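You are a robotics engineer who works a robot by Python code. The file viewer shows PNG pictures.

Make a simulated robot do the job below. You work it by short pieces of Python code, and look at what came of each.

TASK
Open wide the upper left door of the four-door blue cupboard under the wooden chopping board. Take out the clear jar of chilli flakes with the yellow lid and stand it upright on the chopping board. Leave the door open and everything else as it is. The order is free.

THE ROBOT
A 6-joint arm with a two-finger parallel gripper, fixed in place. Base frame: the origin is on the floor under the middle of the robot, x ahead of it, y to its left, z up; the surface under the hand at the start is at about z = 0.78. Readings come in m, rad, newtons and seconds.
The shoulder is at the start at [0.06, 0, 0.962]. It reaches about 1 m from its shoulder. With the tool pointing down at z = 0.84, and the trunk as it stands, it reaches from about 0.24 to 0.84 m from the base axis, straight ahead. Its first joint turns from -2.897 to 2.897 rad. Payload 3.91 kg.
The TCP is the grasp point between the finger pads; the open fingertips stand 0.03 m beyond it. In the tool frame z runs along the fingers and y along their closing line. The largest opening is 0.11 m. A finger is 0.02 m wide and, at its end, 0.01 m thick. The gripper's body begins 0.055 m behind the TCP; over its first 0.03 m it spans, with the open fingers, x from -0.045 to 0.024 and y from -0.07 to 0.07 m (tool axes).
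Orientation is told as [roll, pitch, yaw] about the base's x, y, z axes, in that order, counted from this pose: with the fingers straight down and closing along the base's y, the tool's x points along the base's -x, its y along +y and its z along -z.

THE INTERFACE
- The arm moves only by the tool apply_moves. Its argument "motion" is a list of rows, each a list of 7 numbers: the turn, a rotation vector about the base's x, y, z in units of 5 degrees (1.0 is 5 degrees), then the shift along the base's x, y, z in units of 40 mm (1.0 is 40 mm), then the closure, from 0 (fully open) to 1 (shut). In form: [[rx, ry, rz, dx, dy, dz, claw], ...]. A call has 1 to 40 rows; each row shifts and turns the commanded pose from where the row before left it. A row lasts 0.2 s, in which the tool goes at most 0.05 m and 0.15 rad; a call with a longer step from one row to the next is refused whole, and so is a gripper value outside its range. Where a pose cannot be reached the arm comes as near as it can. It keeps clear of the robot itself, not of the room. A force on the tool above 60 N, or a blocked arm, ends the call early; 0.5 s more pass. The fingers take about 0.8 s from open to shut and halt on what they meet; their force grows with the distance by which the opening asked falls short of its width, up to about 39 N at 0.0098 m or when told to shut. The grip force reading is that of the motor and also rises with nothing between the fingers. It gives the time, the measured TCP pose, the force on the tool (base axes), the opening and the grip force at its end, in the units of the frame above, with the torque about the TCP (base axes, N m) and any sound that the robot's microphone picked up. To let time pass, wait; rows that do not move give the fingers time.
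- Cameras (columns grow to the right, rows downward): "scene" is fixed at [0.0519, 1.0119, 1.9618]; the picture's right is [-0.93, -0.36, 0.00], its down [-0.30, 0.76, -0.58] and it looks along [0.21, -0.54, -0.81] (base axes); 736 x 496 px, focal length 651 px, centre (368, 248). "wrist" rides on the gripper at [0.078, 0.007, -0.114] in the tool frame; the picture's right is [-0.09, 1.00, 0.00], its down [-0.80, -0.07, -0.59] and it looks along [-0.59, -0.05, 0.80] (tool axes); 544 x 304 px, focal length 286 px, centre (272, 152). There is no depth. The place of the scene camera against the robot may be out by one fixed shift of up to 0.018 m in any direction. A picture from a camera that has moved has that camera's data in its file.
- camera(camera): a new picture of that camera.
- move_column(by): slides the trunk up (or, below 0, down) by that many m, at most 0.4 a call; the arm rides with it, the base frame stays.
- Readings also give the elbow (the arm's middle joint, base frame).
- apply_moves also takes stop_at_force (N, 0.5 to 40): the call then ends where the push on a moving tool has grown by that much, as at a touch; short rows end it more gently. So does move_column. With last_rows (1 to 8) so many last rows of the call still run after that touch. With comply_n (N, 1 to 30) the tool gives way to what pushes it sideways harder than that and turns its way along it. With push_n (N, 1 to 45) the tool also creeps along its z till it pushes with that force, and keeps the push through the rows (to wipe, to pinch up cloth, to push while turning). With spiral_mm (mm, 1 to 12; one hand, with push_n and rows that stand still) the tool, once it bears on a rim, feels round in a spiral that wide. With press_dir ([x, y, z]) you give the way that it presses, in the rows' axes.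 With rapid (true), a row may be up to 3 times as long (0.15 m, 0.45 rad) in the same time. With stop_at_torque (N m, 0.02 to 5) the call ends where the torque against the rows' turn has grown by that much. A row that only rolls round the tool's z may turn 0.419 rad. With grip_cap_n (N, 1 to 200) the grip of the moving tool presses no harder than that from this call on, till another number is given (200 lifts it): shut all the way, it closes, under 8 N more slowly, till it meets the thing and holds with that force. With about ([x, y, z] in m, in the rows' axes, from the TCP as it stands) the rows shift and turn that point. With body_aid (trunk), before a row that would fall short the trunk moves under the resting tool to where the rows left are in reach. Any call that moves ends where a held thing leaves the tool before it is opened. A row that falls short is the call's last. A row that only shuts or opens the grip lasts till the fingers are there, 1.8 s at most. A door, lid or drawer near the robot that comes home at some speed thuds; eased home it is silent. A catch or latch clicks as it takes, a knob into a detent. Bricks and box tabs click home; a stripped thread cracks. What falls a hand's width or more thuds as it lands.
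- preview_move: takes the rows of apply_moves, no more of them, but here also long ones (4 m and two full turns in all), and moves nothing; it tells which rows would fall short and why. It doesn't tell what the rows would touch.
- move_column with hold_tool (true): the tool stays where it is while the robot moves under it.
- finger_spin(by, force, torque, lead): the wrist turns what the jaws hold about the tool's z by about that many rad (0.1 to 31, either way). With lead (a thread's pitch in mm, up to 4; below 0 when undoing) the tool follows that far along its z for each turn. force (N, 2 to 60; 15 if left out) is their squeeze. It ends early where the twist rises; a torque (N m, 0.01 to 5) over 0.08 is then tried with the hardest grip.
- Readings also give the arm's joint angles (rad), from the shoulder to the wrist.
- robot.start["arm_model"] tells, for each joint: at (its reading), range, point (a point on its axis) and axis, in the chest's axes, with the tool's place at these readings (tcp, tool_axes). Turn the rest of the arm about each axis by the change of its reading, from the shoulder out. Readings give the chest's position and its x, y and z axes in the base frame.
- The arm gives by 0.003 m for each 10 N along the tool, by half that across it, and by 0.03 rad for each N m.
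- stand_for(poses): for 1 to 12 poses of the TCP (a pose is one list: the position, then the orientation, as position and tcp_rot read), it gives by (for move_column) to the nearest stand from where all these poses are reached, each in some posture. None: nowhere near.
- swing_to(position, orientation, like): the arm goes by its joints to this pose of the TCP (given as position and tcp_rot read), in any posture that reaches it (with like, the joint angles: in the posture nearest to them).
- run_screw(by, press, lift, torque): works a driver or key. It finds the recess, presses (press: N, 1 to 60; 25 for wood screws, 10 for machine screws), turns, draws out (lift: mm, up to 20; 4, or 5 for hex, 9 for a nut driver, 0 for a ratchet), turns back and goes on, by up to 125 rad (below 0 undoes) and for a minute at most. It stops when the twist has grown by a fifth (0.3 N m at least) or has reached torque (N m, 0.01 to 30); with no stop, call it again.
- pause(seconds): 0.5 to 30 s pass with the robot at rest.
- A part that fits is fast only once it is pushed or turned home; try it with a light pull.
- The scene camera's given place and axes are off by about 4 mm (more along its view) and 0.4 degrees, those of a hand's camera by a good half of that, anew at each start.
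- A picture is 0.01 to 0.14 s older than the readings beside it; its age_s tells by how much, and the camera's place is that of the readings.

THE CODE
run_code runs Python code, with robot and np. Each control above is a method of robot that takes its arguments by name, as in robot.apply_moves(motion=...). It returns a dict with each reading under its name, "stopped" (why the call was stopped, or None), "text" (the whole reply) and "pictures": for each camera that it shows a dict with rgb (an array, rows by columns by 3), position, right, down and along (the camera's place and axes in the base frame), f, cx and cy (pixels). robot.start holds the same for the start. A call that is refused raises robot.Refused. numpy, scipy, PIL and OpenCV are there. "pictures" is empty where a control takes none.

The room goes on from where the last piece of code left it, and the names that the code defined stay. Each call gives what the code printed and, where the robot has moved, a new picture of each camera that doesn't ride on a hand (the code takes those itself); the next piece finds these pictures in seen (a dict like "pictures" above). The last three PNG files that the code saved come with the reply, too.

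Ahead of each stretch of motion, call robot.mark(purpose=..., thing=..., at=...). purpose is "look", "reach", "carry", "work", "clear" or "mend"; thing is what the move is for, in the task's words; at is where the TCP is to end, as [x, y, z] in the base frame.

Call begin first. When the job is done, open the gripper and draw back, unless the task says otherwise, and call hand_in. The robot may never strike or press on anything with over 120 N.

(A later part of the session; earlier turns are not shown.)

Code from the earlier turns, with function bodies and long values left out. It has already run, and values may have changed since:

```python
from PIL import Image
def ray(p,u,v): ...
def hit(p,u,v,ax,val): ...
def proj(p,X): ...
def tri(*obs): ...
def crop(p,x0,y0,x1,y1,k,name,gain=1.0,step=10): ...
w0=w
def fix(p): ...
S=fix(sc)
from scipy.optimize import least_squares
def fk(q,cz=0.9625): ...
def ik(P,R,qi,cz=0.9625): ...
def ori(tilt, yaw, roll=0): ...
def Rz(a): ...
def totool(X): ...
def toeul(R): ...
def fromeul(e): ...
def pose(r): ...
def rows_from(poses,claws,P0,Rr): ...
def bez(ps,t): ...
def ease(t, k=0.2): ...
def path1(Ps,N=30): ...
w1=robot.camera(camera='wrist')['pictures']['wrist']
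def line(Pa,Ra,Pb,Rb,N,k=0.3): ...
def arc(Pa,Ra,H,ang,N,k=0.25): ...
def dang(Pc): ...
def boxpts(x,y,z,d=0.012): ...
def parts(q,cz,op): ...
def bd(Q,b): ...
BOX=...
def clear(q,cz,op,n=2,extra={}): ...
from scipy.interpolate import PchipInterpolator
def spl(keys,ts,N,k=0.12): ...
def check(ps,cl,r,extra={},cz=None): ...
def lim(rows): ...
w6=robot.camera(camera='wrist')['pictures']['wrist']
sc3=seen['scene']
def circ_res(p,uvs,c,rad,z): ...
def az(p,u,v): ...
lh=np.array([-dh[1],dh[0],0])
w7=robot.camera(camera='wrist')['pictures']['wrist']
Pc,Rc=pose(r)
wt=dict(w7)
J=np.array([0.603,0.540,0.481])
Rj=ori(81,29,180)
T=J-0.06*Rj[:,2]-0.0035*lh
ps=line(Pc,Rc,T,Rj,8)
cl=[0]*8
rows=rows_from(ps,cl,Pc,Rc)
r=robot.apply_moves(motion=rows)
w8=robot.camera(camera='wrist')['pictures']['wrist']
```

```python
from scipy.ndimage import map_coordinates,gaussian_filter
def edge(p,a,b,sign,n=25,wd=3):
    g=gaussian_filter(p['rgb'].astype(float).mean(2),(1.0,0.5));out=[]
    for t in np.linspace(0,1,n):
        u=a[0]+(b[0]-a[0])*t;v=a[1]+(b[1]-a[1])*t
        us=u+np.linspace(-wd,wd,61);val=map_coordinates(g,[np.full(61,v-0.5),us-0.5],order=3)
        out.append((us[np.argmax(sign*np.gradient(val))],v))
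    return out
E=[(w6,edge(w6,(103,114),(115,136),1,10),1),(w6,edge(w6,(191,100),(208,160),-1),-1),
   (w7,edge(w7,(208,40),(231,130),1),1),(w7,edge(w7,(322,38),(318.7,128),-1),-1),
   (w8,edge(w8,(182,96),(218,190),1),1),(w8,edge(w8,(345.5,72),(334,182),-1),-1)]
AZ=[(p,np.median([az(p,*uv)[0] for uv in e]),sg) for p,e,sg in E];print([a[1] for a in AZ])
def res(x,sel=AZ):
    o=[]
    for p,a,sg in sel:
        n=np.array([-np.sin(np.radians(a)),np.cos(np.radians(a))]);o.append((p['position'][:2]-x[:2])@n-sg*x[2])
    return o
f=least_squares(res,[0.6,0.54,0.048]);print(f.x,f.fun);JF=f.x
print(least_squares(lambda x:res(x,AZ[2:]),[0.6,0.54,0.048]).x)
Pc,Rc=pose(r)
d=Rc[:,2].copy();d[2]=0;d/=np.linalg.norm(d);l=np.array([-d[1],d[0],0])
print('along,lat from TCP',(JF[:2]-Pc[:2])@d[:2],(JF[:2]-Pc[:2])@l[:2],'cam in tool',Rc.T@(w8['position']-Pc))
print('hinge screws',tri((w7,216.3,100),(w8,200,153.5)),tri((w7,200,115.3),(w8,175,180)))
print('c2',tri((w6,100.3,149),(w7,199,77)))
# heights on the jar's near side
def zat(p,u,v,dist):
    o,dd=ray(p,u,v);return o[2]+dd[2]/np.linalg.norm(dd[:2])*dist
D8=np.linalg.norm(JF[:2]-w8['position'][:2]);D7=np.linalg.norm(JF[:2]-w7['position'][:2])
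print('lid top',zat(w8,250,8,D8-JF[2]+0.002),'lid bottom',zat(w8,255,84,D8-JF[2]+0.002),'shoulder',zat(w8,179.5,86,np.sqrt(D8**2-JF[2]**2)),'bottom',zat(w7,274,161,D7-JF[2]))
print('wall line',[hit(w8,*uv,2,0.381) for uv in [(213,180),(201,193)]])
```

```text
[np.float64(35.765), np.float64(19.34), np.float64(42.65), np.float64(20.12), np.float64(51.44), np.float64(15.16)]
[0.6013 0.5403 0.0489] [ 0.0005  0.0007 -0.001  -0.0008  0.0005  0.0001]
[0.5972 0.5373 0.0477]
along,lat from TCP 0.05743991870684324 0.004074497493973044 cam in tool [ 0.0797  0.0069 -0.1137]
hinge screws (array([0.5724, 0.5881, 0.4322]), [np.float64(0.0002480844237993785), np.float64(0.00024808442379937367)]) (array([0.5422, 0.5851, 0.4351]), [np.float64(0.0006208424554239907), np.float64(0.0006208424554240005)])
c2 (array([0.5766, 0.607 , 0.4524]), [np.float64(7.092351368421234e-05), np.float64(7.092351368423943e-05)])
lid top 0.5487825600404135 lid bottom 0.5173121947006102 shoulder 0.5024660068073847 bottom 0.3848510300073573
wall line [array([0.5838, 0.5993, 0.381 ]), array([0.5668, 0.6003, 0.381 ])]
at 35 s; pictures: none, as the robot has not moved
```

```python
step=d*0.041+np.array([0,0,-0.004])
rows=[[0,0,0,*[float(x) for x in step/8/0.04],0.0] for i in range(8)]
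pv=robot.preview_move(motion=rows);print(pv['text'])
assert 'every row is in reach' in pv['text']
r=robot.apply_moves(motion=rows,stop_at_force=3.5);print(r['text'],Pc+step)
w9=robot.camera(camera='wrist')['pictures']['wrist']
crop(w9,100,0,440,200,4,'a.png',1.7,10);print(w9['position'])
```

```text
every row is in reach
clock: 37.6
position: [0.5883, 0.5281, 0.4877]
tcp_rot: [-0.008, 1.415, -2.64]
ft_force: [0.3, -0.8, 0.1]
torque: [0.04, -0.01, -0.02]
gripper_width: 0.1099
finger_force: 0.1
joint angles: [-0.773, 1.71, 0.0, 1.018, -2.834, 1.019, -0.12]
elbow: [0.3709, 0.2992, 0.8623]
joints allow a turn about the tool's z of: [3.142, -2.793]
trunk travel left (down, up): [-0.287, 0.253]
chest position: [0.0013, 0.0009, 0.8733]
chest axes: [[1.0, -0.0001, -0.0012], [0.0001, 1.0, -0.0017], [0.0012, 0.0017, 1.0]]
stopped in row 8: the force on the tool changed by as much as was asked; the commanded pose now lies on the row's line, as far along as the tool got [0.5889 0.5287 0.4848]
[0.5033 0.4719 0.5816]
at 38 s; pictures: scene, a.png
```

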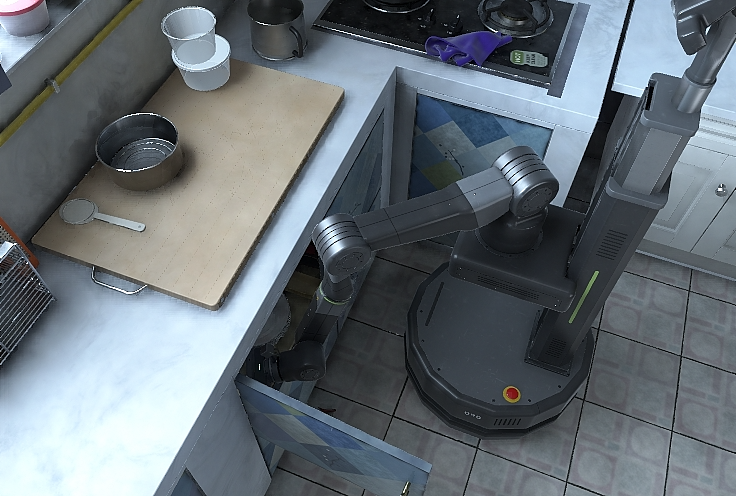

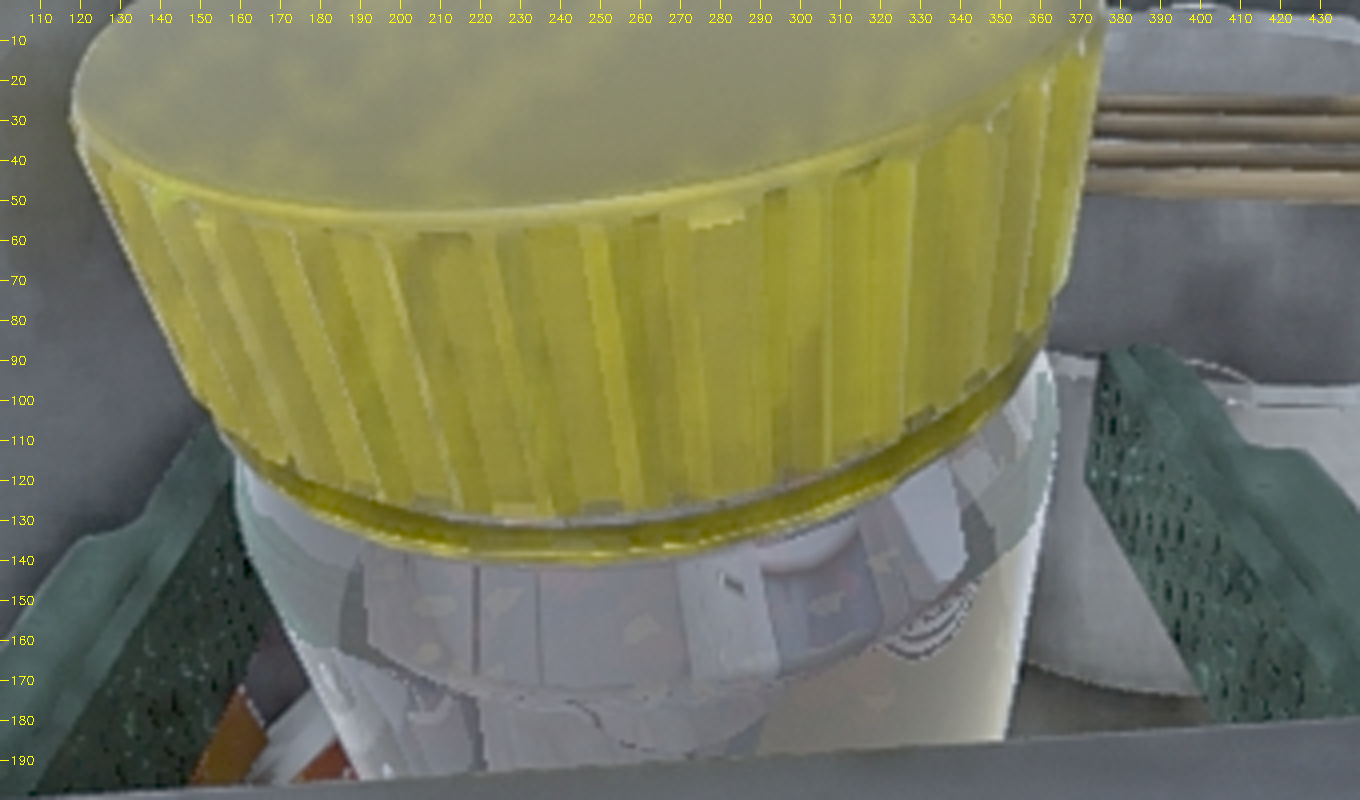

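```python
def jarfit(p,L,Rr,rad=0.0487):
    aL=np.median([az(p,*uv)[0] for uv in edge(p,*L,1)]);aR=np.median([az(p,*uv)[0] for uv in edge(p,*Rr,-1)])
    D=rad/np.sin(np.radians(aL-aR)/2);a=np.radians(aL+aR)/2
    return p['position'][:2]+D*np.array([np.cos(a),np.sin(a)])
Jc=jarfit(w9,((165,142),(188,190)),((363,115),(351.5,180)))
Pc,Rc=pose(r);Pcam=w9['position']-Rc@[0.078,0.007,-0.114]
print(Jc,(Jc-Pc[:2])@d[:2],(Jc-Pc[:2])@l[:2],(Jc-Pcam[:2])@d[:2],(Jc-Pcam[:2])@l[:2])
# board and things on it
S4=fix(seen['scene'])
print('pan',[hit(S4,*uv,2,0.805).round(3) for uv in [(183,160),(145,190),(170,180)]],'spoon',hit(S4,145,227,2,0.81).round(3),'tub',hit(S4,215,88,2,0.805).round(3))
print('board corner',tri((S,217,307),(w0,393,60)))
crop(w1,272,0,544,200,5,'a.png',1.0,10)
crop(sc3,190,270,260,325,14,'b.png',1.0,10)
```

```text
[0.5993 0.5381] 0.014475857284306755 0.0033948190388442146 0.01557420537395479 0.003881538408115827
pan [array([0.841, 0.176, 0.805]), array([0.874, 0.29 , 0.805]), array([0.836, 0.243, 0.805])] spoon [0.811 0.386 0.81 ] tub [ 0.896 -0.079  0.805]
board corner (array([0.5683, 0.5042, 0.8028]), [np.float64(0.0013930058877983994), np.float64(0.0013930058877983705)])
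at 38 s; pictures: a.png, b.png
```

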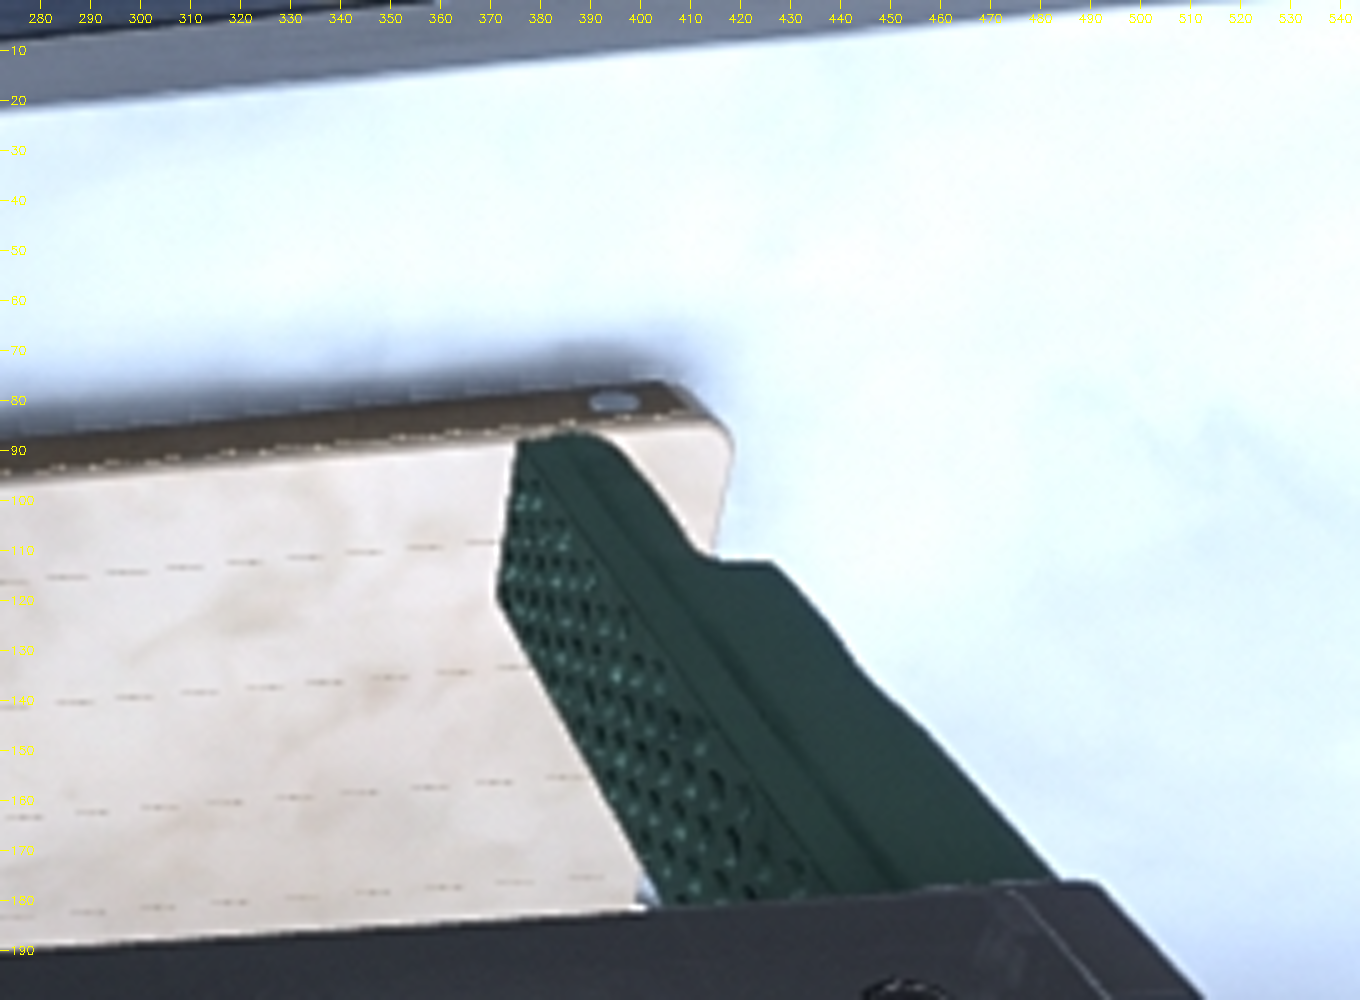

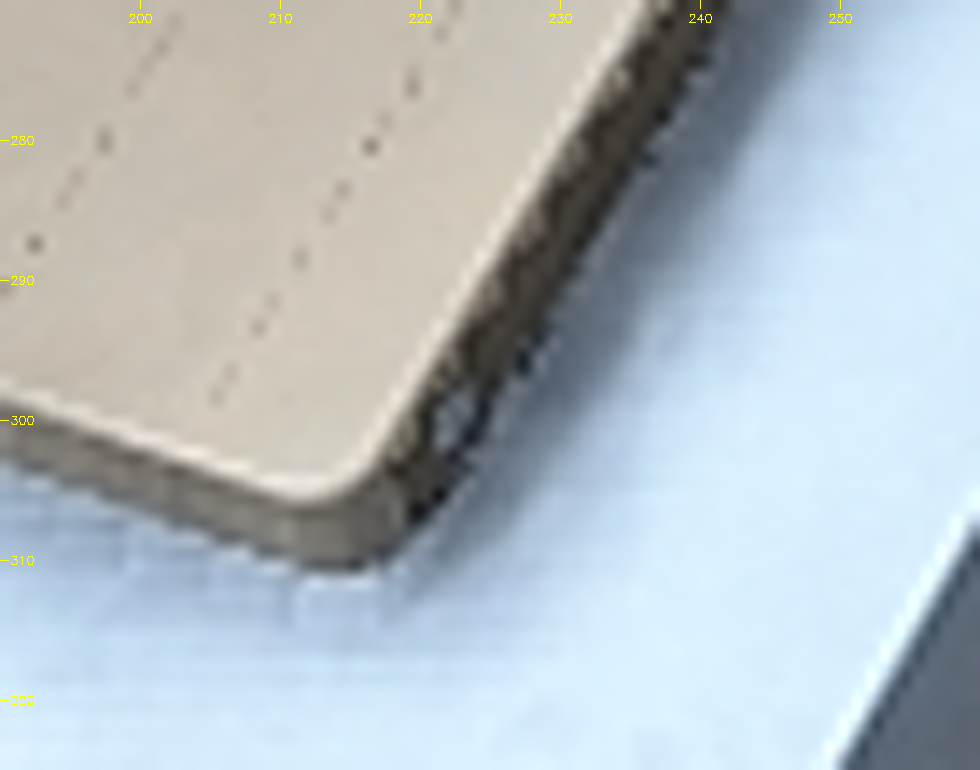

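```python
print('nail',tri((w0,373.5,57),(w1,394.5,80.3),(S,222.3,300)),'top corner',tri((w0,390.5,61),(w1,416.5,86),(S,214,305.3)))
sh=[float(x) for x in (l*0.0013-d*0.0003)/0.04]
rows=[[0,0,0,0,0,0,0.055],[0,0,0,0,0,0,0.09],[0,0,0,*sh,0.125],[0,0,0,*sh,0.17],[0,0,0,0,0,0,1.0]]
r=robot.apply_moves(motion=rows);print(r['text'])
w10=robot.camera(camera='wrist')['pictures']['wrist']
crop(w10,100,0,440,200,4,'a.png',1.7,10)
Pc,Rc=pose(r);Pgr=Pc.copy();Rgr=Rc.copy()
Jc=jarfit(w10,((170,142),(193,190)),((367,115),(356,180)));print((Jc-Pc[:2])@d[:2],(Jc-Pc[:2])@l[:2])
ang=np.linspace(0,2*np.pi,24,endpoint=False)
JAR=np.array([Rc.T@(d*0.016+[0.049*np.cos(a),0.049*np.sin(a),z]) for a in ang for z in np.linspace(-0.109,0.062,12)])
EX={'hinge':[(0.44,0.59),(0.555,0.6),(0.41,0.445)],'plates':[(0.537,0.743),(0.22,0.427),(0.38,0.445)],'odoor':[(0.05,0.495),(0.579,0.63),(0.37,0.695)]}
def carry(keys,ts,N,Rb,k=0.12):
    f=PchipInterpolator(ts,np.array(keys,float));out=[]
    for i in range(1,N+1):
        v=f(ts[-1]*min(1,ease(i/N,k)));out.append((v[:3],Rz(v[3])@Rb))
    return out
def checkj(ps,r):
    q=np.array(r['joint angles']);cz=r['chest position'][2]
    for p,R in ps:
        q,e=ik(p,R,q,cz);Q=JAR@R.T+p
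        print(p.round(3),q.round(2),round(e,4),clear(q,cz,0.095,1),sorted((round(float(bd(Q,B)),3),b) for b,B in {**BOX,**EX}.items())[:2])
keys=[[*Pc,0],[0.578,0.498,0.508,-2],[0.495,0.45,0.545,-6],[0.40,0.41,0.61,-10],[0.38,0.375,0.78,-14],[0.405,0.345,0.93,-17],[0.53,0.315,0.97,-19],[0.645,0.29,0.955,-20],[0.665,0.287,0.925,-20]]
ts=[0,0.8,1.9,3.1,4.8,6.4,7.8,9,9.5]
ps=carry(keys,ts,40,Rc);checkj(ps,r);rows=rows_from(ps,[1]*40,Pc,Rc);print(lim(rows),robot.preview_move(motion=rows)['text'])
```

```text
nail (array([0.5681, 0.4805, 0.7914]), [np.float64(0.0011389879508900387), np.float64(0.0008072181003699754), np.float64(0.0017477548524948844)]) top corner (array([0.5726, 0.5028, 0.8021]), [np.float64(0.0017300711276803146), np.float64(0.0010241575476399591), np.float64(0.001941173958235119)])
clock: 39.7
position: [0.5863, 0.53, 0.4864]
tcp_rot: [-0.008, 1.415, -2.642]
ft_force: [0.1, 0.8, -0.6]
torque: [-0.01, -0.05, -0.01]
gripper_width: 0.095
finger_force: 38.2
joint angles: [-0.778, 1.712, 0.0, 1.016, -2.827, 1.019, -0.124]
elbow: [0.3679, 0.3045, 0.8595]
joints allow a turn about the tool's z of: [3.142, -2.793]
trunk travel left (down, up): [-0.287, 0.253]
chest position: [0.0013, 0.001, 0.8733]
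chest axes: [[1.0, 0.0001, -0.0012], [-0.0001, 1.0, -0.0018], [0.0012, 0.0018, 1.0]]
0.016448067183374267 0.0004429285672971302
[0.586 0.529 0.487] [-0.78  1.71  0.    1.01 -2.83  1.02 -0.13] 0.0 [(-0.004, 'fing', 'left')] [(-0.015, 'hinge'), (-0.002, 'low')]
[0.586 0.526 0.489] [-0.77  1.71  0.    1.03 -2.83  1.02 -0.12] 0.0 [(-0.001, 'fing', 'left')] [(-0.014, 'hinge'), (0.0, 'low')]
[0.585 0.52  0.493] [-0.77  1.7   0.    1.05 -2.83  1.04 -0.12] 0.0 [(0.005, 'fing', 'left')] [(-0.015, 'hinge'), (0.004, 'low')]
[0.583 0.512 0.498] [-0.77  1.68  0.    1.09 -2.83  1.06 -0.11] 0.0 [(0.013, 'fing', 'left')] [(-0.008, 'hinge'), (0.009, 'low')]
[0.58  0.502 0.505] [-0.76  1.66  0.    1.14 -2.82  1.08 -0.11] 0.0 [(0.023, 'fing', 'left')] [(-0.002, 'hinge'), (0.016, 'low')]
[0.572 0.491 0.513] [-0.76  1.63  0.    1.2  -2.81  1.12 -0.1 ] 0.0 [(0.034, 'fing', 'left')] [(0.008, 'hinge'), (0.022, 'plates')]
[0.554 0.478 0.521] [-0.78  1.6   0.    1.28 -2.79  1.17 -0.09] 0.0 [(0.045, 'fing', 'door')] [(0.009, 'plates'), (0.021, 'hinge')]
[0.53  0.466 0.53 ] [-0.8   1.57  0.    1.38 -2.75  1.24 -0.07] 0.0 [(0.046, 'fing', 'door')] [(-0.003, 'plates'), (0.033, 'hinge')]
[0.505 0.455 0.54 ] [-0.83  1.55  0.    1.47 -2.71  1.3  -0.05] 0.0 [(0.047, 'fing', 'door')] [(-0.004, 'plates'), (0.045, 'hinge')]
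[0.482 0.444 0.551] [-0.87  1.52  0.    1.55 -2.66  1.35 -0.03] 0.0 [(0.054, 'fing', 'door')] [(0.001, 'plates'), (0.056, 'hinge')]
[0.456 0.434 0.564] [-0.91  1.49  0.    1.64 -2.61  1.41 -0.  ] 0.0 [(0.066, 'fing', 'door')] [(0.021, 'plates'), (0.067, 'counter')]
[0.431 0.425 0.578] [-0.96  1.46  0.    1.72 -2.54  1.45  0.02] 0.0 [(0.077, 'fing', 'door')] [(0.049, 'plates'), (0.053, 'counter')]
[0.41  0.417 0.594] [-1.01  1.42  0.    1.8  -2.49  1.48  0.05] 0.0 [(0.087, 'fing', 'door')] [(0.04, 'counter'), (0.075, 'plates')]
[0.399 0.409 0.612] [-1.03  1.38  0.    1.86 -2.45  1.49  0.06] 0.0 [(0.085, 'fing', 'counter')] [(0.034, 'counter'), (0.094, 'plates')]
[0.394 0.403 0.634] [-1.04  1.33  0.    1.91 -2.43  1.49  0.06] 0.0 [(0.07, 'fing', 'counter')] [(0.033, 'counter'), (0.112, 'plates')]
[0.389 0.397 0.66 ] [-1.05  1.26  0.    1.96 -2.4   1.48  0.06] 0.0 [(0.057, 'fing', 'counter')] [(0.037, 'counter'), (0.126, 'board')]
[0.386 0.391 0.688] [-1.06  1.19  0.    2.01 -2.38  1.46  0.04] 0.0 [(0.054, 'fing', 'counter')] [(0.041, 'counter'), (0.119, 'board')]
[0.383 0.386 0.718] [-1.07  1.11  0.    2.06 -2.36  1.43  0.02] 0.0 [(0.057, 'fing', 'counter')] [(0.044, 'counter'), (0.118, 'board')]
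[0.381 0.381 0.747] [-1.07  1.02  0.    2.1  -2.34  1.4  -0.02] 0.0 [(0.06, 'fing', 'counter')] [(0.046, 'counter'), (0.12, 'board')]
[0.38  0.376 0.775] [-1.07  0.94  0.    2.13 -2.32  1.36 -0.06] 0.0 [(0.061, 'fing', 'counter')] [(0.047, 'counter'), (0.121, 'board')]
[0.381 0.371 0.802] [-1.07  0.86  0.    2.15 -2.3   1.32 -0.1 ] 0.0 [(0.065, 'fing', 'counter')] [(0.046, 'counter'), (0.12, 'board')]
[0.383 0.366 0.832] [-1.07  0.77  0.    2.16 -2.29  1.27 -0.16] 0.0 [(0.073, 'fing', 'counter')] [(0.044, 'counter'), (0.118, 'board')]
[0.386 0.361 0.861] [-1.06  0.68  0.    2.17 -2.27  1.22 -0.23] 0.0 [(0.089, 'fing', 'counter')] [(0.04, 'counter'), (0.114, 'board')]
[0.391 0.356 0.889] [-1.04  0.6   0.    2.16 -2.24  1.16 -0.3 ] 0.0 [(0.109, 'fing', 'counter')] [(0.035, 'counter'), (0.109, 'board')]
[0.397 0.351 0.912] [-1.03  0.54  0.    2.16 -2.23  1.12 -0.36] 0.0 [(0.127, 'fing', 'counter')] [(0.037, 'counter'), (0.103, 'board')]
[0.404 0.346 0.929] [-1.    0.49  0.    2.15 -2.22  1.08 -0.4 ] 0.0 [(0.141, 'fing', 'counter')] [(0.045, 'counter'), (0.097, 'board')]
[0.416 0.34  0.94 ] [-0.97  0.46  0.    2.13 -2.23  1.04 -0.43] 0.0 [(0.149, 'fing', 'counter')] [(0.052, 'counter'), (0.088, 'board')]
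[0.437 0.334 0.951] [-0.9   0.45  0.    2.1  -2.27  0.99 -0.45] 0.0 [(0.156, 'fing', 'board')] [(0.062, 'counter'), (0.073, 'board')]
[0.464 0.328 0.96 ] [-0.83  0.44  0.    2.06 -2.31  0.93 -0.46] 0.0 [(0.152, 'fing', 'board')] [(0.058, 'board'), (0.071, 'counter')]
[0.494 0.323 0.967] [-0.76  0.45  0.    2.01 -2.37  0.87 -0.46] 0.0 [(0.15, 'fing', 'board')] [(0.053, 'board'), (0.078, 'counter')]
[0.522 0.317 0.97 ] [-0.69  0.47  0.    1.96 -2.42  0.82 -0.46] 0.0 [(0.15, 'fing', 'board')] [(0.056, 'board'), (0.081, 'counter')]
[0.549 0.311 0.97 ] [-0.63  0.5   0.    1.91 -2.47  0.78 -0.44] 0.0 [(0.144, 'body', 'board')] [(0.056, 'board'), (0.081, 'counter')]
[0.578 0.304 0.968] [-0.58  0.53  0.    1.85 -2.52  0.74 -0.42] 0.0 [(0.131, 'body', 'board')] [(0.054, 'board'), (0.079, 'counter')]
[0.607 0.298 0.964] [-0.53  0.57  0.    1.79 -2.57  0.7  -0.4 ] 0.0 [(0.123, 'body', 'board')] [(0.05, 'board'), (0.075, 'counter')]
[0.631 0.292 0.959] [-0.49  0.61  0.    1.74 -2.61  0.68 -0.38] 0.0 [(0.118, 'body', 'board')] [(0.045, 'board'), (0.07, 'counter')]
[0.648 0.29  0.954] [-0.46  0.63  0.    1.7  -2.64  0.66 -0.36] 0.0 [(0.113, 'body', 'board')] [(0.04, 'board'), (0.065, 'counter')]
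[0.657 0.288 0.943] [-0.45  0.66  0.    1.68 -2.67  0.67 -0.34] 0.0 [(0.102, 'body', 'board')] [(0.029, 'board'), (0.054, 'counter')]
[0.662 0.287 0.933] [-0.44  0.69  0.    1.67 -2.69  0.68 -0.32] 0.0 [(0.092, 'body', 'board')] [(0.019, 'board'), (0.044, 'counter')]
[0.664 0.287 0.927] [-0.44  0.7   0.    1.67 -2.7   0.69 -0.31] 0.0 [(0.086, 'body', 'board')] [(0.013, 'board'), (0.038, 'counter')]
[0.665 0.287 0.925] [-0.44  0.71  0.    1.67 -2.7   0.69 -0.3 ] 0.0 [(0.084, 'body', 'board')] [(0.011, 'board'), (0.036, 'counter')]
(np.float64(0.01813299786220919), np.float64(0.030810016056374963)) every row is in reach
at 40 s; pictures: scene, a.png
```

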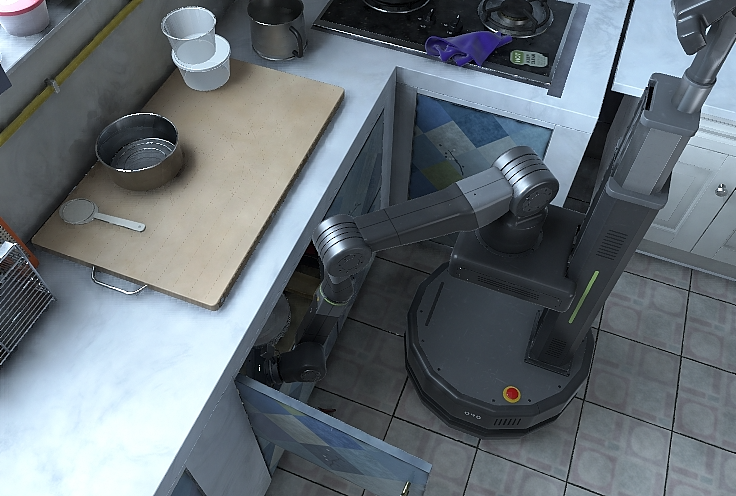

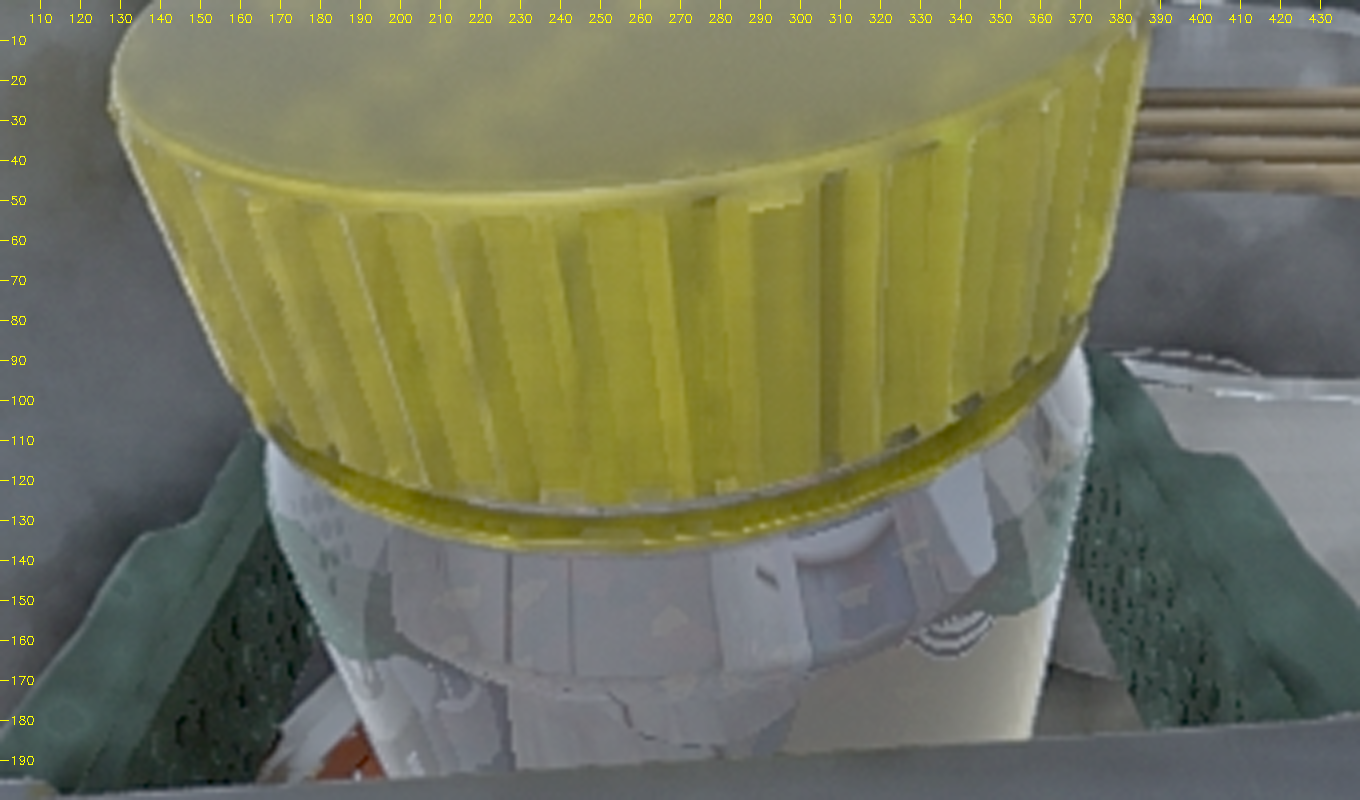

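```python
robot.mark(purpose='carry',thing='clear jar of chilli flakes with the yellow lid',at=[0.665,0.287,0.910])
EX['hinge']=[(0.44,0.525),(0.555,0.6),(0.41,0.445)]
ps=line(Pc,Rc,np.array([0.581,0.506,0.510]),Rz(-2)@Rc,5)
r=robot.apply_moves(motion=rows_from(ps,[1]*5,Pc,Rc));print(r['text'])
w11=robot.camera(camera='wrist')['pictures']['wrist']
def ymask(p):
    a=p['rgb'].astype(float);return (a[...,0]>1.5*a[...,2])&(a[...,1]>1.5*a[...,2])&(a[...,0]>30)
def lidlow(p):
    m=ymask(p)[:150,230:290];return np.median([np.nonzero(m[:,i])[0].max() for i in range(60)])
print(lidlow(w10),lidlow(w11))
crop(w11,100,0,440,200,3,'a.png',1.5,20)
if r['stopped'] is None and r['gripper_width']>0.093 and abs(lidlow(w10)-lidlow(w11))<5:
    Pc,Rc=pose(r)
    keys=[[*Pc,0],[0.495,0.465,0.55,-4],[0.397,0.42,0.61,-8],[0.378,0.38,0.78,-12],[0.405,0.345,0.93,-15],[0.53,0.315,0.97,-17],[0.645,0.29,0.955,-18],[0.665,0.287,0.925,-18]]
    ts=[0,1.1,2.3,4.0,5.6,7.0,8.2,8.7]
    ps=carry(keys,ts,34,Rc);checkj(ps[::3],r);rows=rows_from(ps,[1]*34,Pc,Rc)
    assert 'every row is in reach' in robot.preview_move(motion=rows)['text']
    r=robot.apply_moves(motion=rows);print(r['text'])
    w12=robot.camera(camera='wrist')['pictures']['wrist'];print(lidlow(w12))
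    crop(w12,0,0,544,220,2,'b.png',1.0,20)
```

```text
clock: 41.0
position: [0.5807, 0.5057, 0.5098]
tcp_rot: [0.006, 1.419, -2.656]
ft_force: [-0.1, -1.0, -2.6]
torque: [0.02, 0.05, -0.02]
gripper_width: 0.095
finger_force: 38.3
joint angles: [-0.764, 1.644, 0.0, 1.14, -2.822, 1.079, -0.112]
elbow: [0.373, 0.3014, 0.8926]
joints allow a turn about the tool's z of: [2.967, -2.793]
trunk travel left (down, up): [-0.287, 0.253]
chest position: [0.0014, 0.0011, 0.8733]
chest axes: [[1.0, 0.0, -0.0014], [0.0, 1.0, -0.0019], [0.0014, 0.0019, 1.0]]
136.0 137.0
[0.578 0.504 0.511] [-0.77  1.65  0.    1.15 -2.82  1.09 -0.11] 0.0 [(0.02, 'fing', 'left')] [(0.022, 'low'), (0.031, 'hinge')]
[0.537 0.485 0.529] [-0.81  1.59  0.    1.32 -2.75  1.2  -0.09] 0.0 [(0.032, 'fing', 'door')] [(0.016, 'plates'), (0.02, 'hinge')]
[0.463 0.452 0.565] [-0.92  1.49  0.    1.59 -2.61  1.37 -0.03] 0.0 [(0.048, 'fing', 'door')] [(0.021, 'plates'), (0.05, 'hinge')]
[0.397 0.42  0.611] [-1.05  1.39  0.    1.83 -2.44  1.48  0.05] 0.0 [(0.085, 'fing', 'door')] [(0.037, 'counter'), (0.095, 'plates')]
[0.383 0.398 0.692] [-1.08  1.18  0.    2.01 -2.37  1.45  0.03] 0.0 [(0.057, 'fing', 'counter')] [(0.044, 'counter'), (0.121, 'board')]
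[0.378 0.379 0.786] [-1.08  0.91  0.    2.13 -2.31  1.35 -0.08] 0.0 [(0.064, 'fing', 'counter')] [(0.048, 'counter'), (0.123, 'board')]
[0.388 0.359 0.879] [-1.05  0.63  0.    2.17 -2.26  1.19 -0.27] 0.0 [(0.102, 'fing', 'counter')] [(0.038, 'counter'), (0.112, 'board')]
[0.414 0.341 0.939] [-0.97  0.47  0.    2.14 -2.24  1.05 -0.42] 0.0 [(0.148, 'fing', 'counter')] [(0.051, 'counter'), (0.089, 'board')]
[0.497 0.322 0.967] [-0.74  0.45  0.    2.   -2.39  0.86 -0.46] 0.0 [(0.15, 'fing', 'board')] [(0.053, 'board'), (0.078, 'counter')]
[0.588 0.302 0.967] [-0.55  0.54  0.    1.83 -2.55  0.73 -0.4 ] 0.0 [(0.128, 'body', 'board')] [(0.052, 'board'), (0.077, 'counter')]
[0.654 0.289 0.948] [-0.45  0.65  0.    1.69 -2.67  0.67 -0.34] 0.0 [(0.106, 'body', 'board')] [(0.033, 'board'), (0.058, 'counter')]
[0.665 0.287 0.925] [-0.43  0.71  0.    1.67 -2.72  0.69 -0.3 ] 0.0 [(0.084, 'body', 'board')] [(0.011, 'board'), (0.036, 'counter')]
clock: 48.1
position: [0.6662, 0.2866, 0.9253]
tcp_rot: [-0.017, 1.416, -2.998]
ft_force: [-0.1, 0.2, -3.1]
torque: [0.03, 0.06, 0.0]
gripper_width: 0.095
finger_force: 37.9
joint angles: [-0.435, 0.703, 0.0, 1.67, -2.71, 0.691, -0.295]
elbow: [0.2759, 0.0985, 1.2333]
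joints allow a turn about the tool's z of: [3.316, -2.618]
trunk travel left (down, up): [-0.287, 0.253]
chest position: [0.0009, 0.0006, 0.8727]
chest axes: [[1.0, 0.0, -0.0014], [0.0, 1.0, -0.0009], [0.0014, 0.0009, 1.0]]
137.0
at 48 s; pictures: scene, a.png, b.png
```

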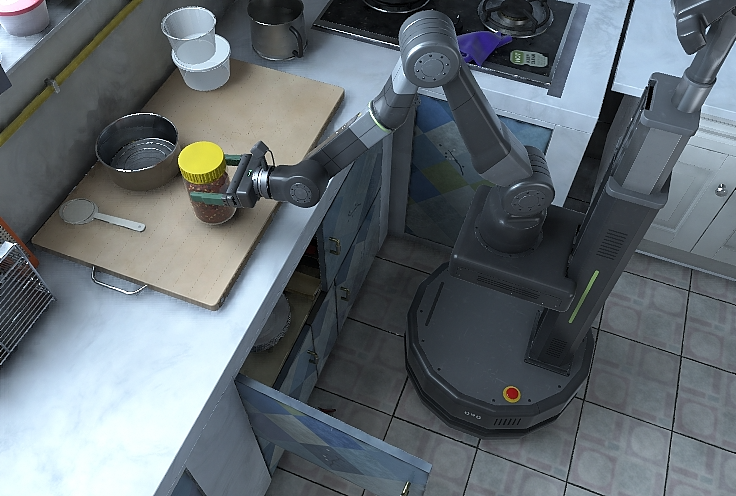

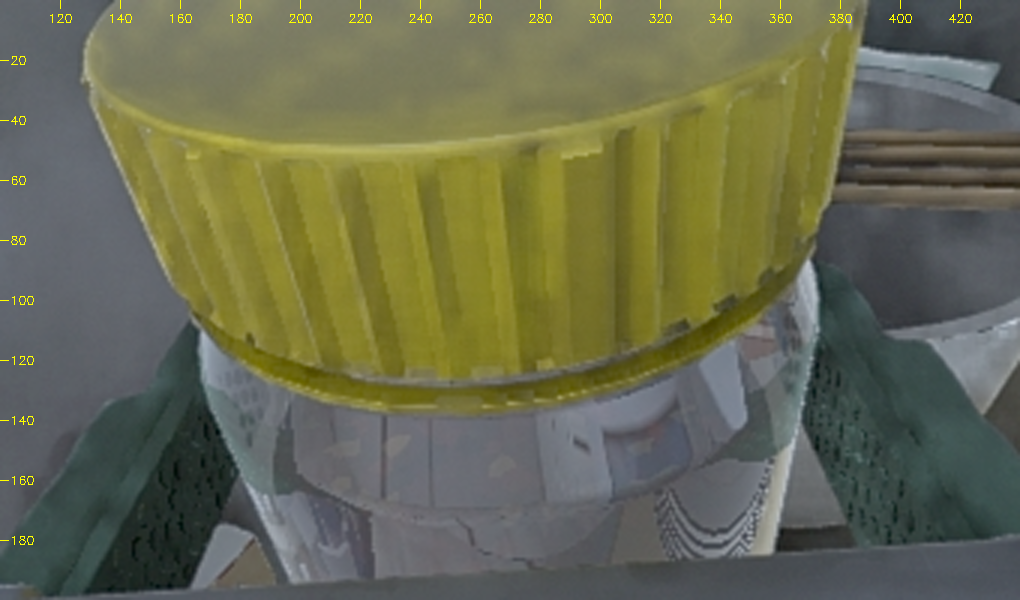

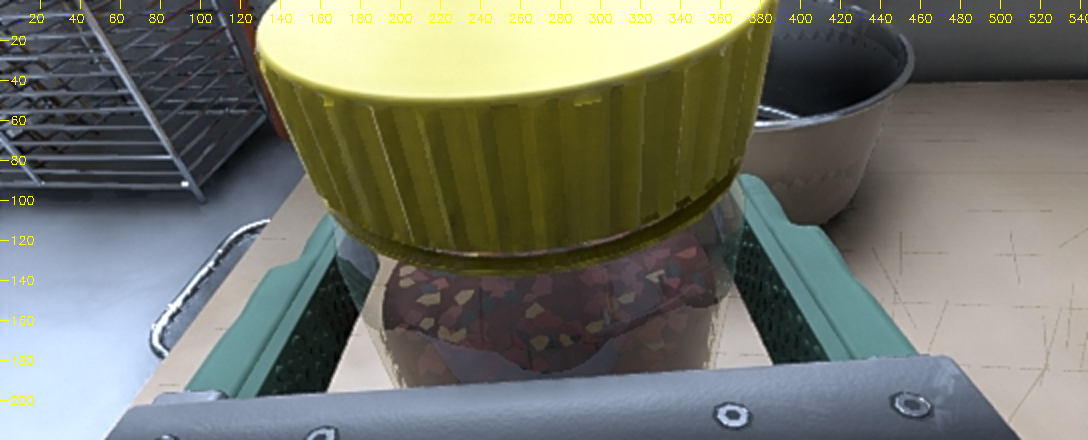

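```python
rows=[[0,0,0,0,0,-0.1,1.0]]*2+[[0,0,0,0,0,-0.05,1.0]]*11
r=robot.apply_moves(motion=rows,stop_at_force=4);print(r['text'])
```

```text
clock: 50.1
position: [0.6655, 0.288, 0.9112]
tcp_rot: [-0.005, 1.415, -2.986]
ft_force: [-0.3, -0.5, 0.6]
torque: [-0.09, 0.09, -0.03]
gripper_width: 0.095
finger_force: 38.5
joint angles: [-0.436, 0.731, 0.0, 1.674, -2.723, 0.719, -0.279]
elbow: [0.2893, 0.1053, 1.2258]
joints allow a turn about the tool's z of: [3.142, -2.618]
trunk travel left (down, up): [-0.287, 0.253]
chest position: [0.0007, 0.0005, 0.8727]
chest axes: [[1.0, -0.0001, -0.0011], [0.0001, 1.0, -0.0008], [0.0011, 0.0008, 1.0]]
stopped in row 7: the force on the tool changed by as much as was asked; the commanded pose now lies on the row's line, as far along as the tool got
at 50 s; pictures: scene
```

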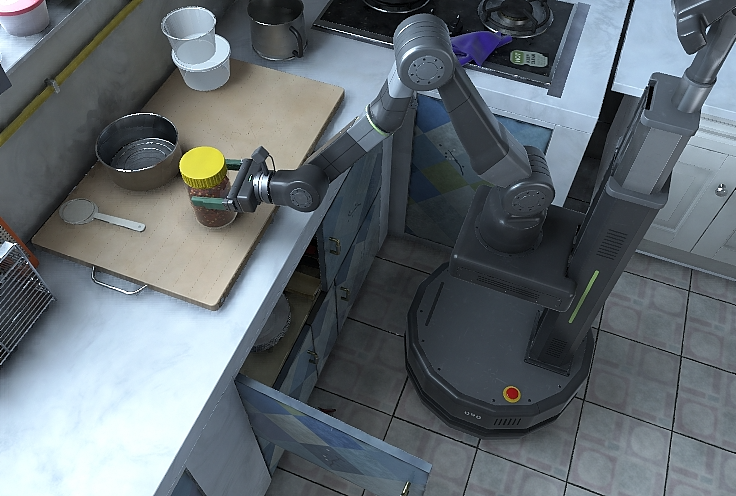

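```python
Pc,Rc=pose(r)
T=Pc-0.14*Rc[:,2]+[0,0,0.03]
ps=line(Pc,Rc,T,Rc,9);rows=rows_from(ps,[0]*9,Pc,Rc)
assert 'every row is in reach' in robot.preview_move(motion=rows)['text']
robot.mark(purpose='clear',thing='clear jar of chilli flakes with the yellow lid',at=[float(x) for x in T])
r=robot.apply_moves(motion=[[0,0,0,0,0,0,0.0]]+rows);print(r['text'])
w13=robot.camera(camera='wrist')['pictures']['wrist'];crop(w13,0,0,544,220,2,'a.png',1.0,20)
sc5=robot.camera(camera='scene')['pictures']['scene']
Image.fromarray(sc5['rgb']).resize((1472,992),Image.LANCZOS).save('b.png')
Image.fromarray((np.abs(sc5['rgb'].astype(int)-sc3['rgb'].astype(int))*3).clip(0,255).astype(np.uint8)).save('c.png')
```

```text
clock: 52.8
position: [0.5279, 0.2653, 0.9628]
tcp_rot: [0.0, 1.416, -2.98]
ft_force: [0.2, 0.1, -1.1]
torque: [0.02, 0.0, 0.01]
gripper_width: 0.11
finger_force: 0.0
joint angles: [-0.557, 0.431, 0.0, 2.025, -2.581, 0.799, -0.347]
elbow: [0.1757, 0.0743, 1.2859]
joints allow a turn about the tool's z of: [3.316, -2.618]
trunk travel left (down, up): [-0.287, 0.253]
chest position: [-0.0, 0.0009, 0.8717]
chest axes: [[1.0, 0.0, -0.0005], [0.0, 1.0, -0.0007], [0.0005, 0.0007, 1.0]]
at 53 s; pictures: scene, a.png, b.png, c.png
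```

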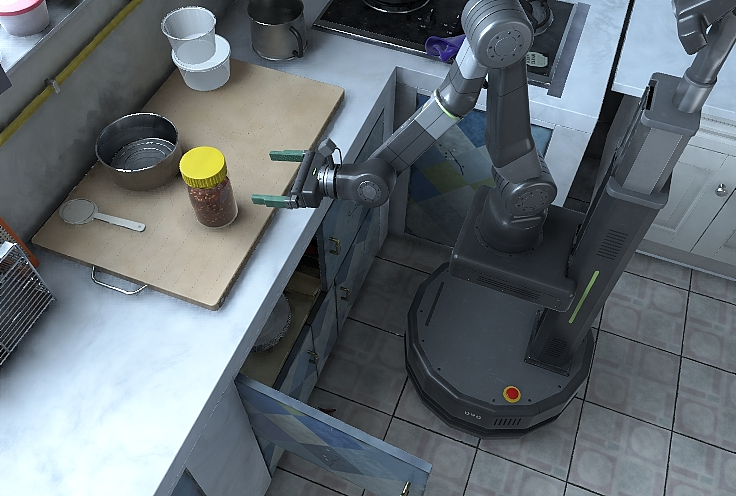

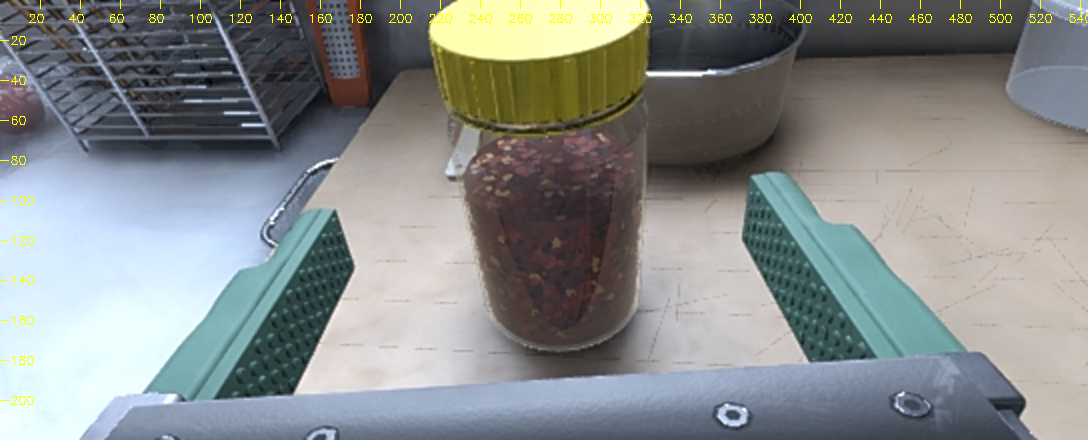

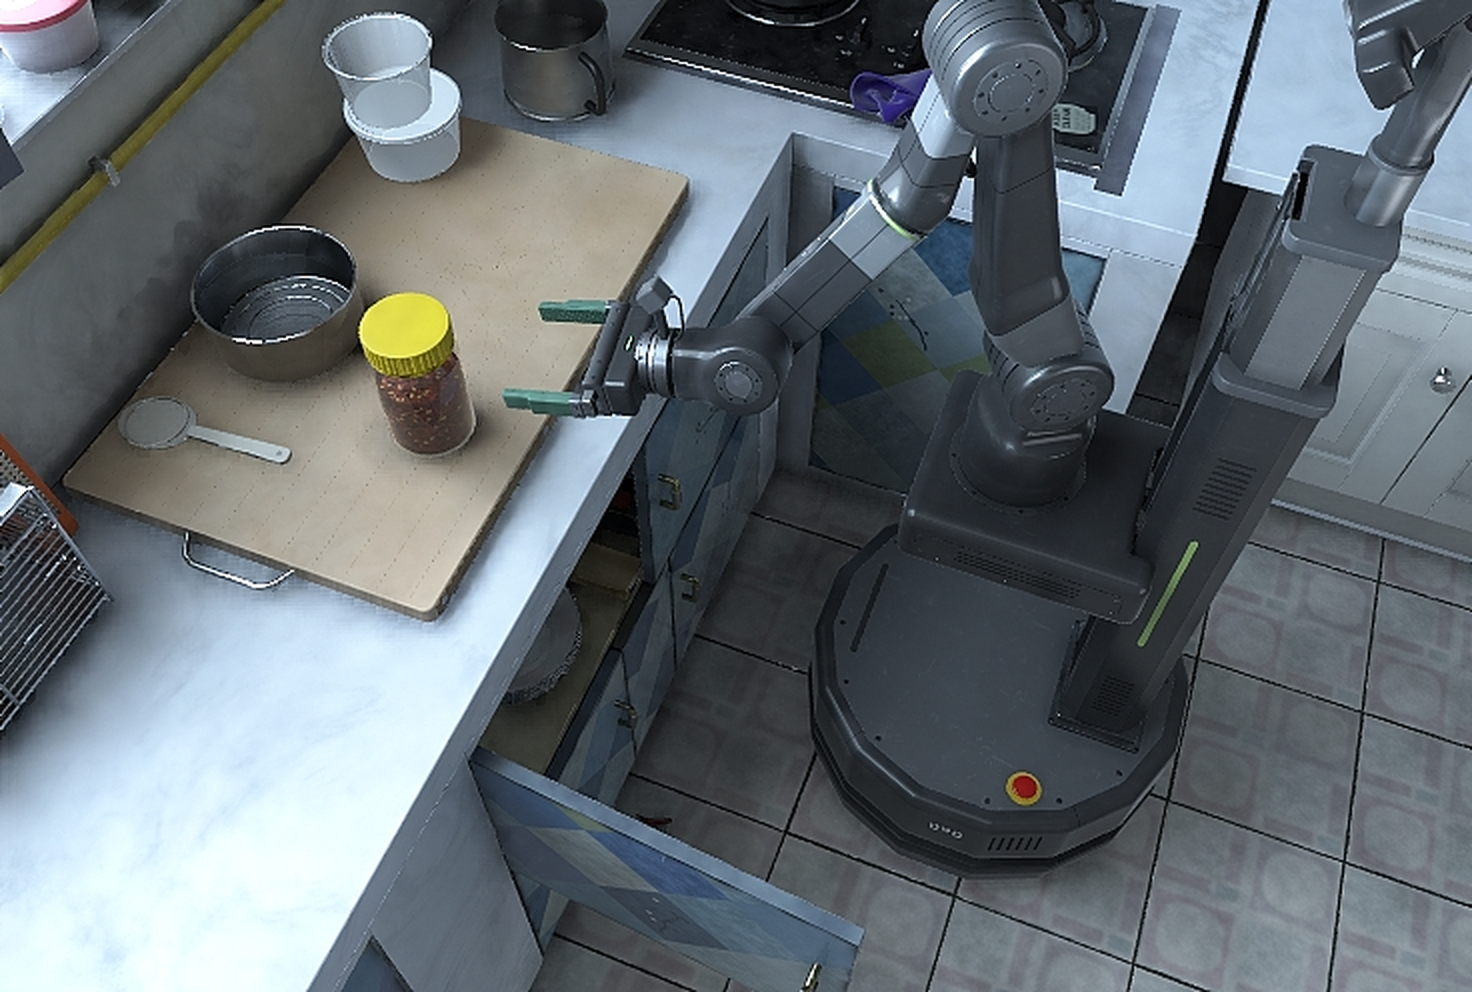

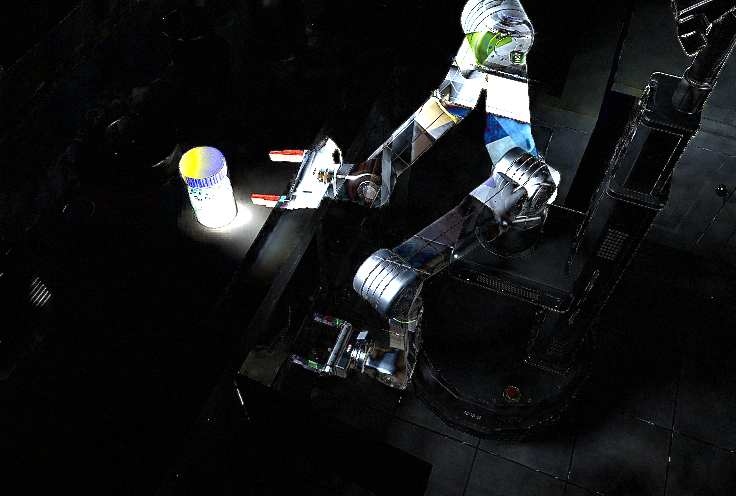

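Request:
hand_in()

```text
Handed in.
```

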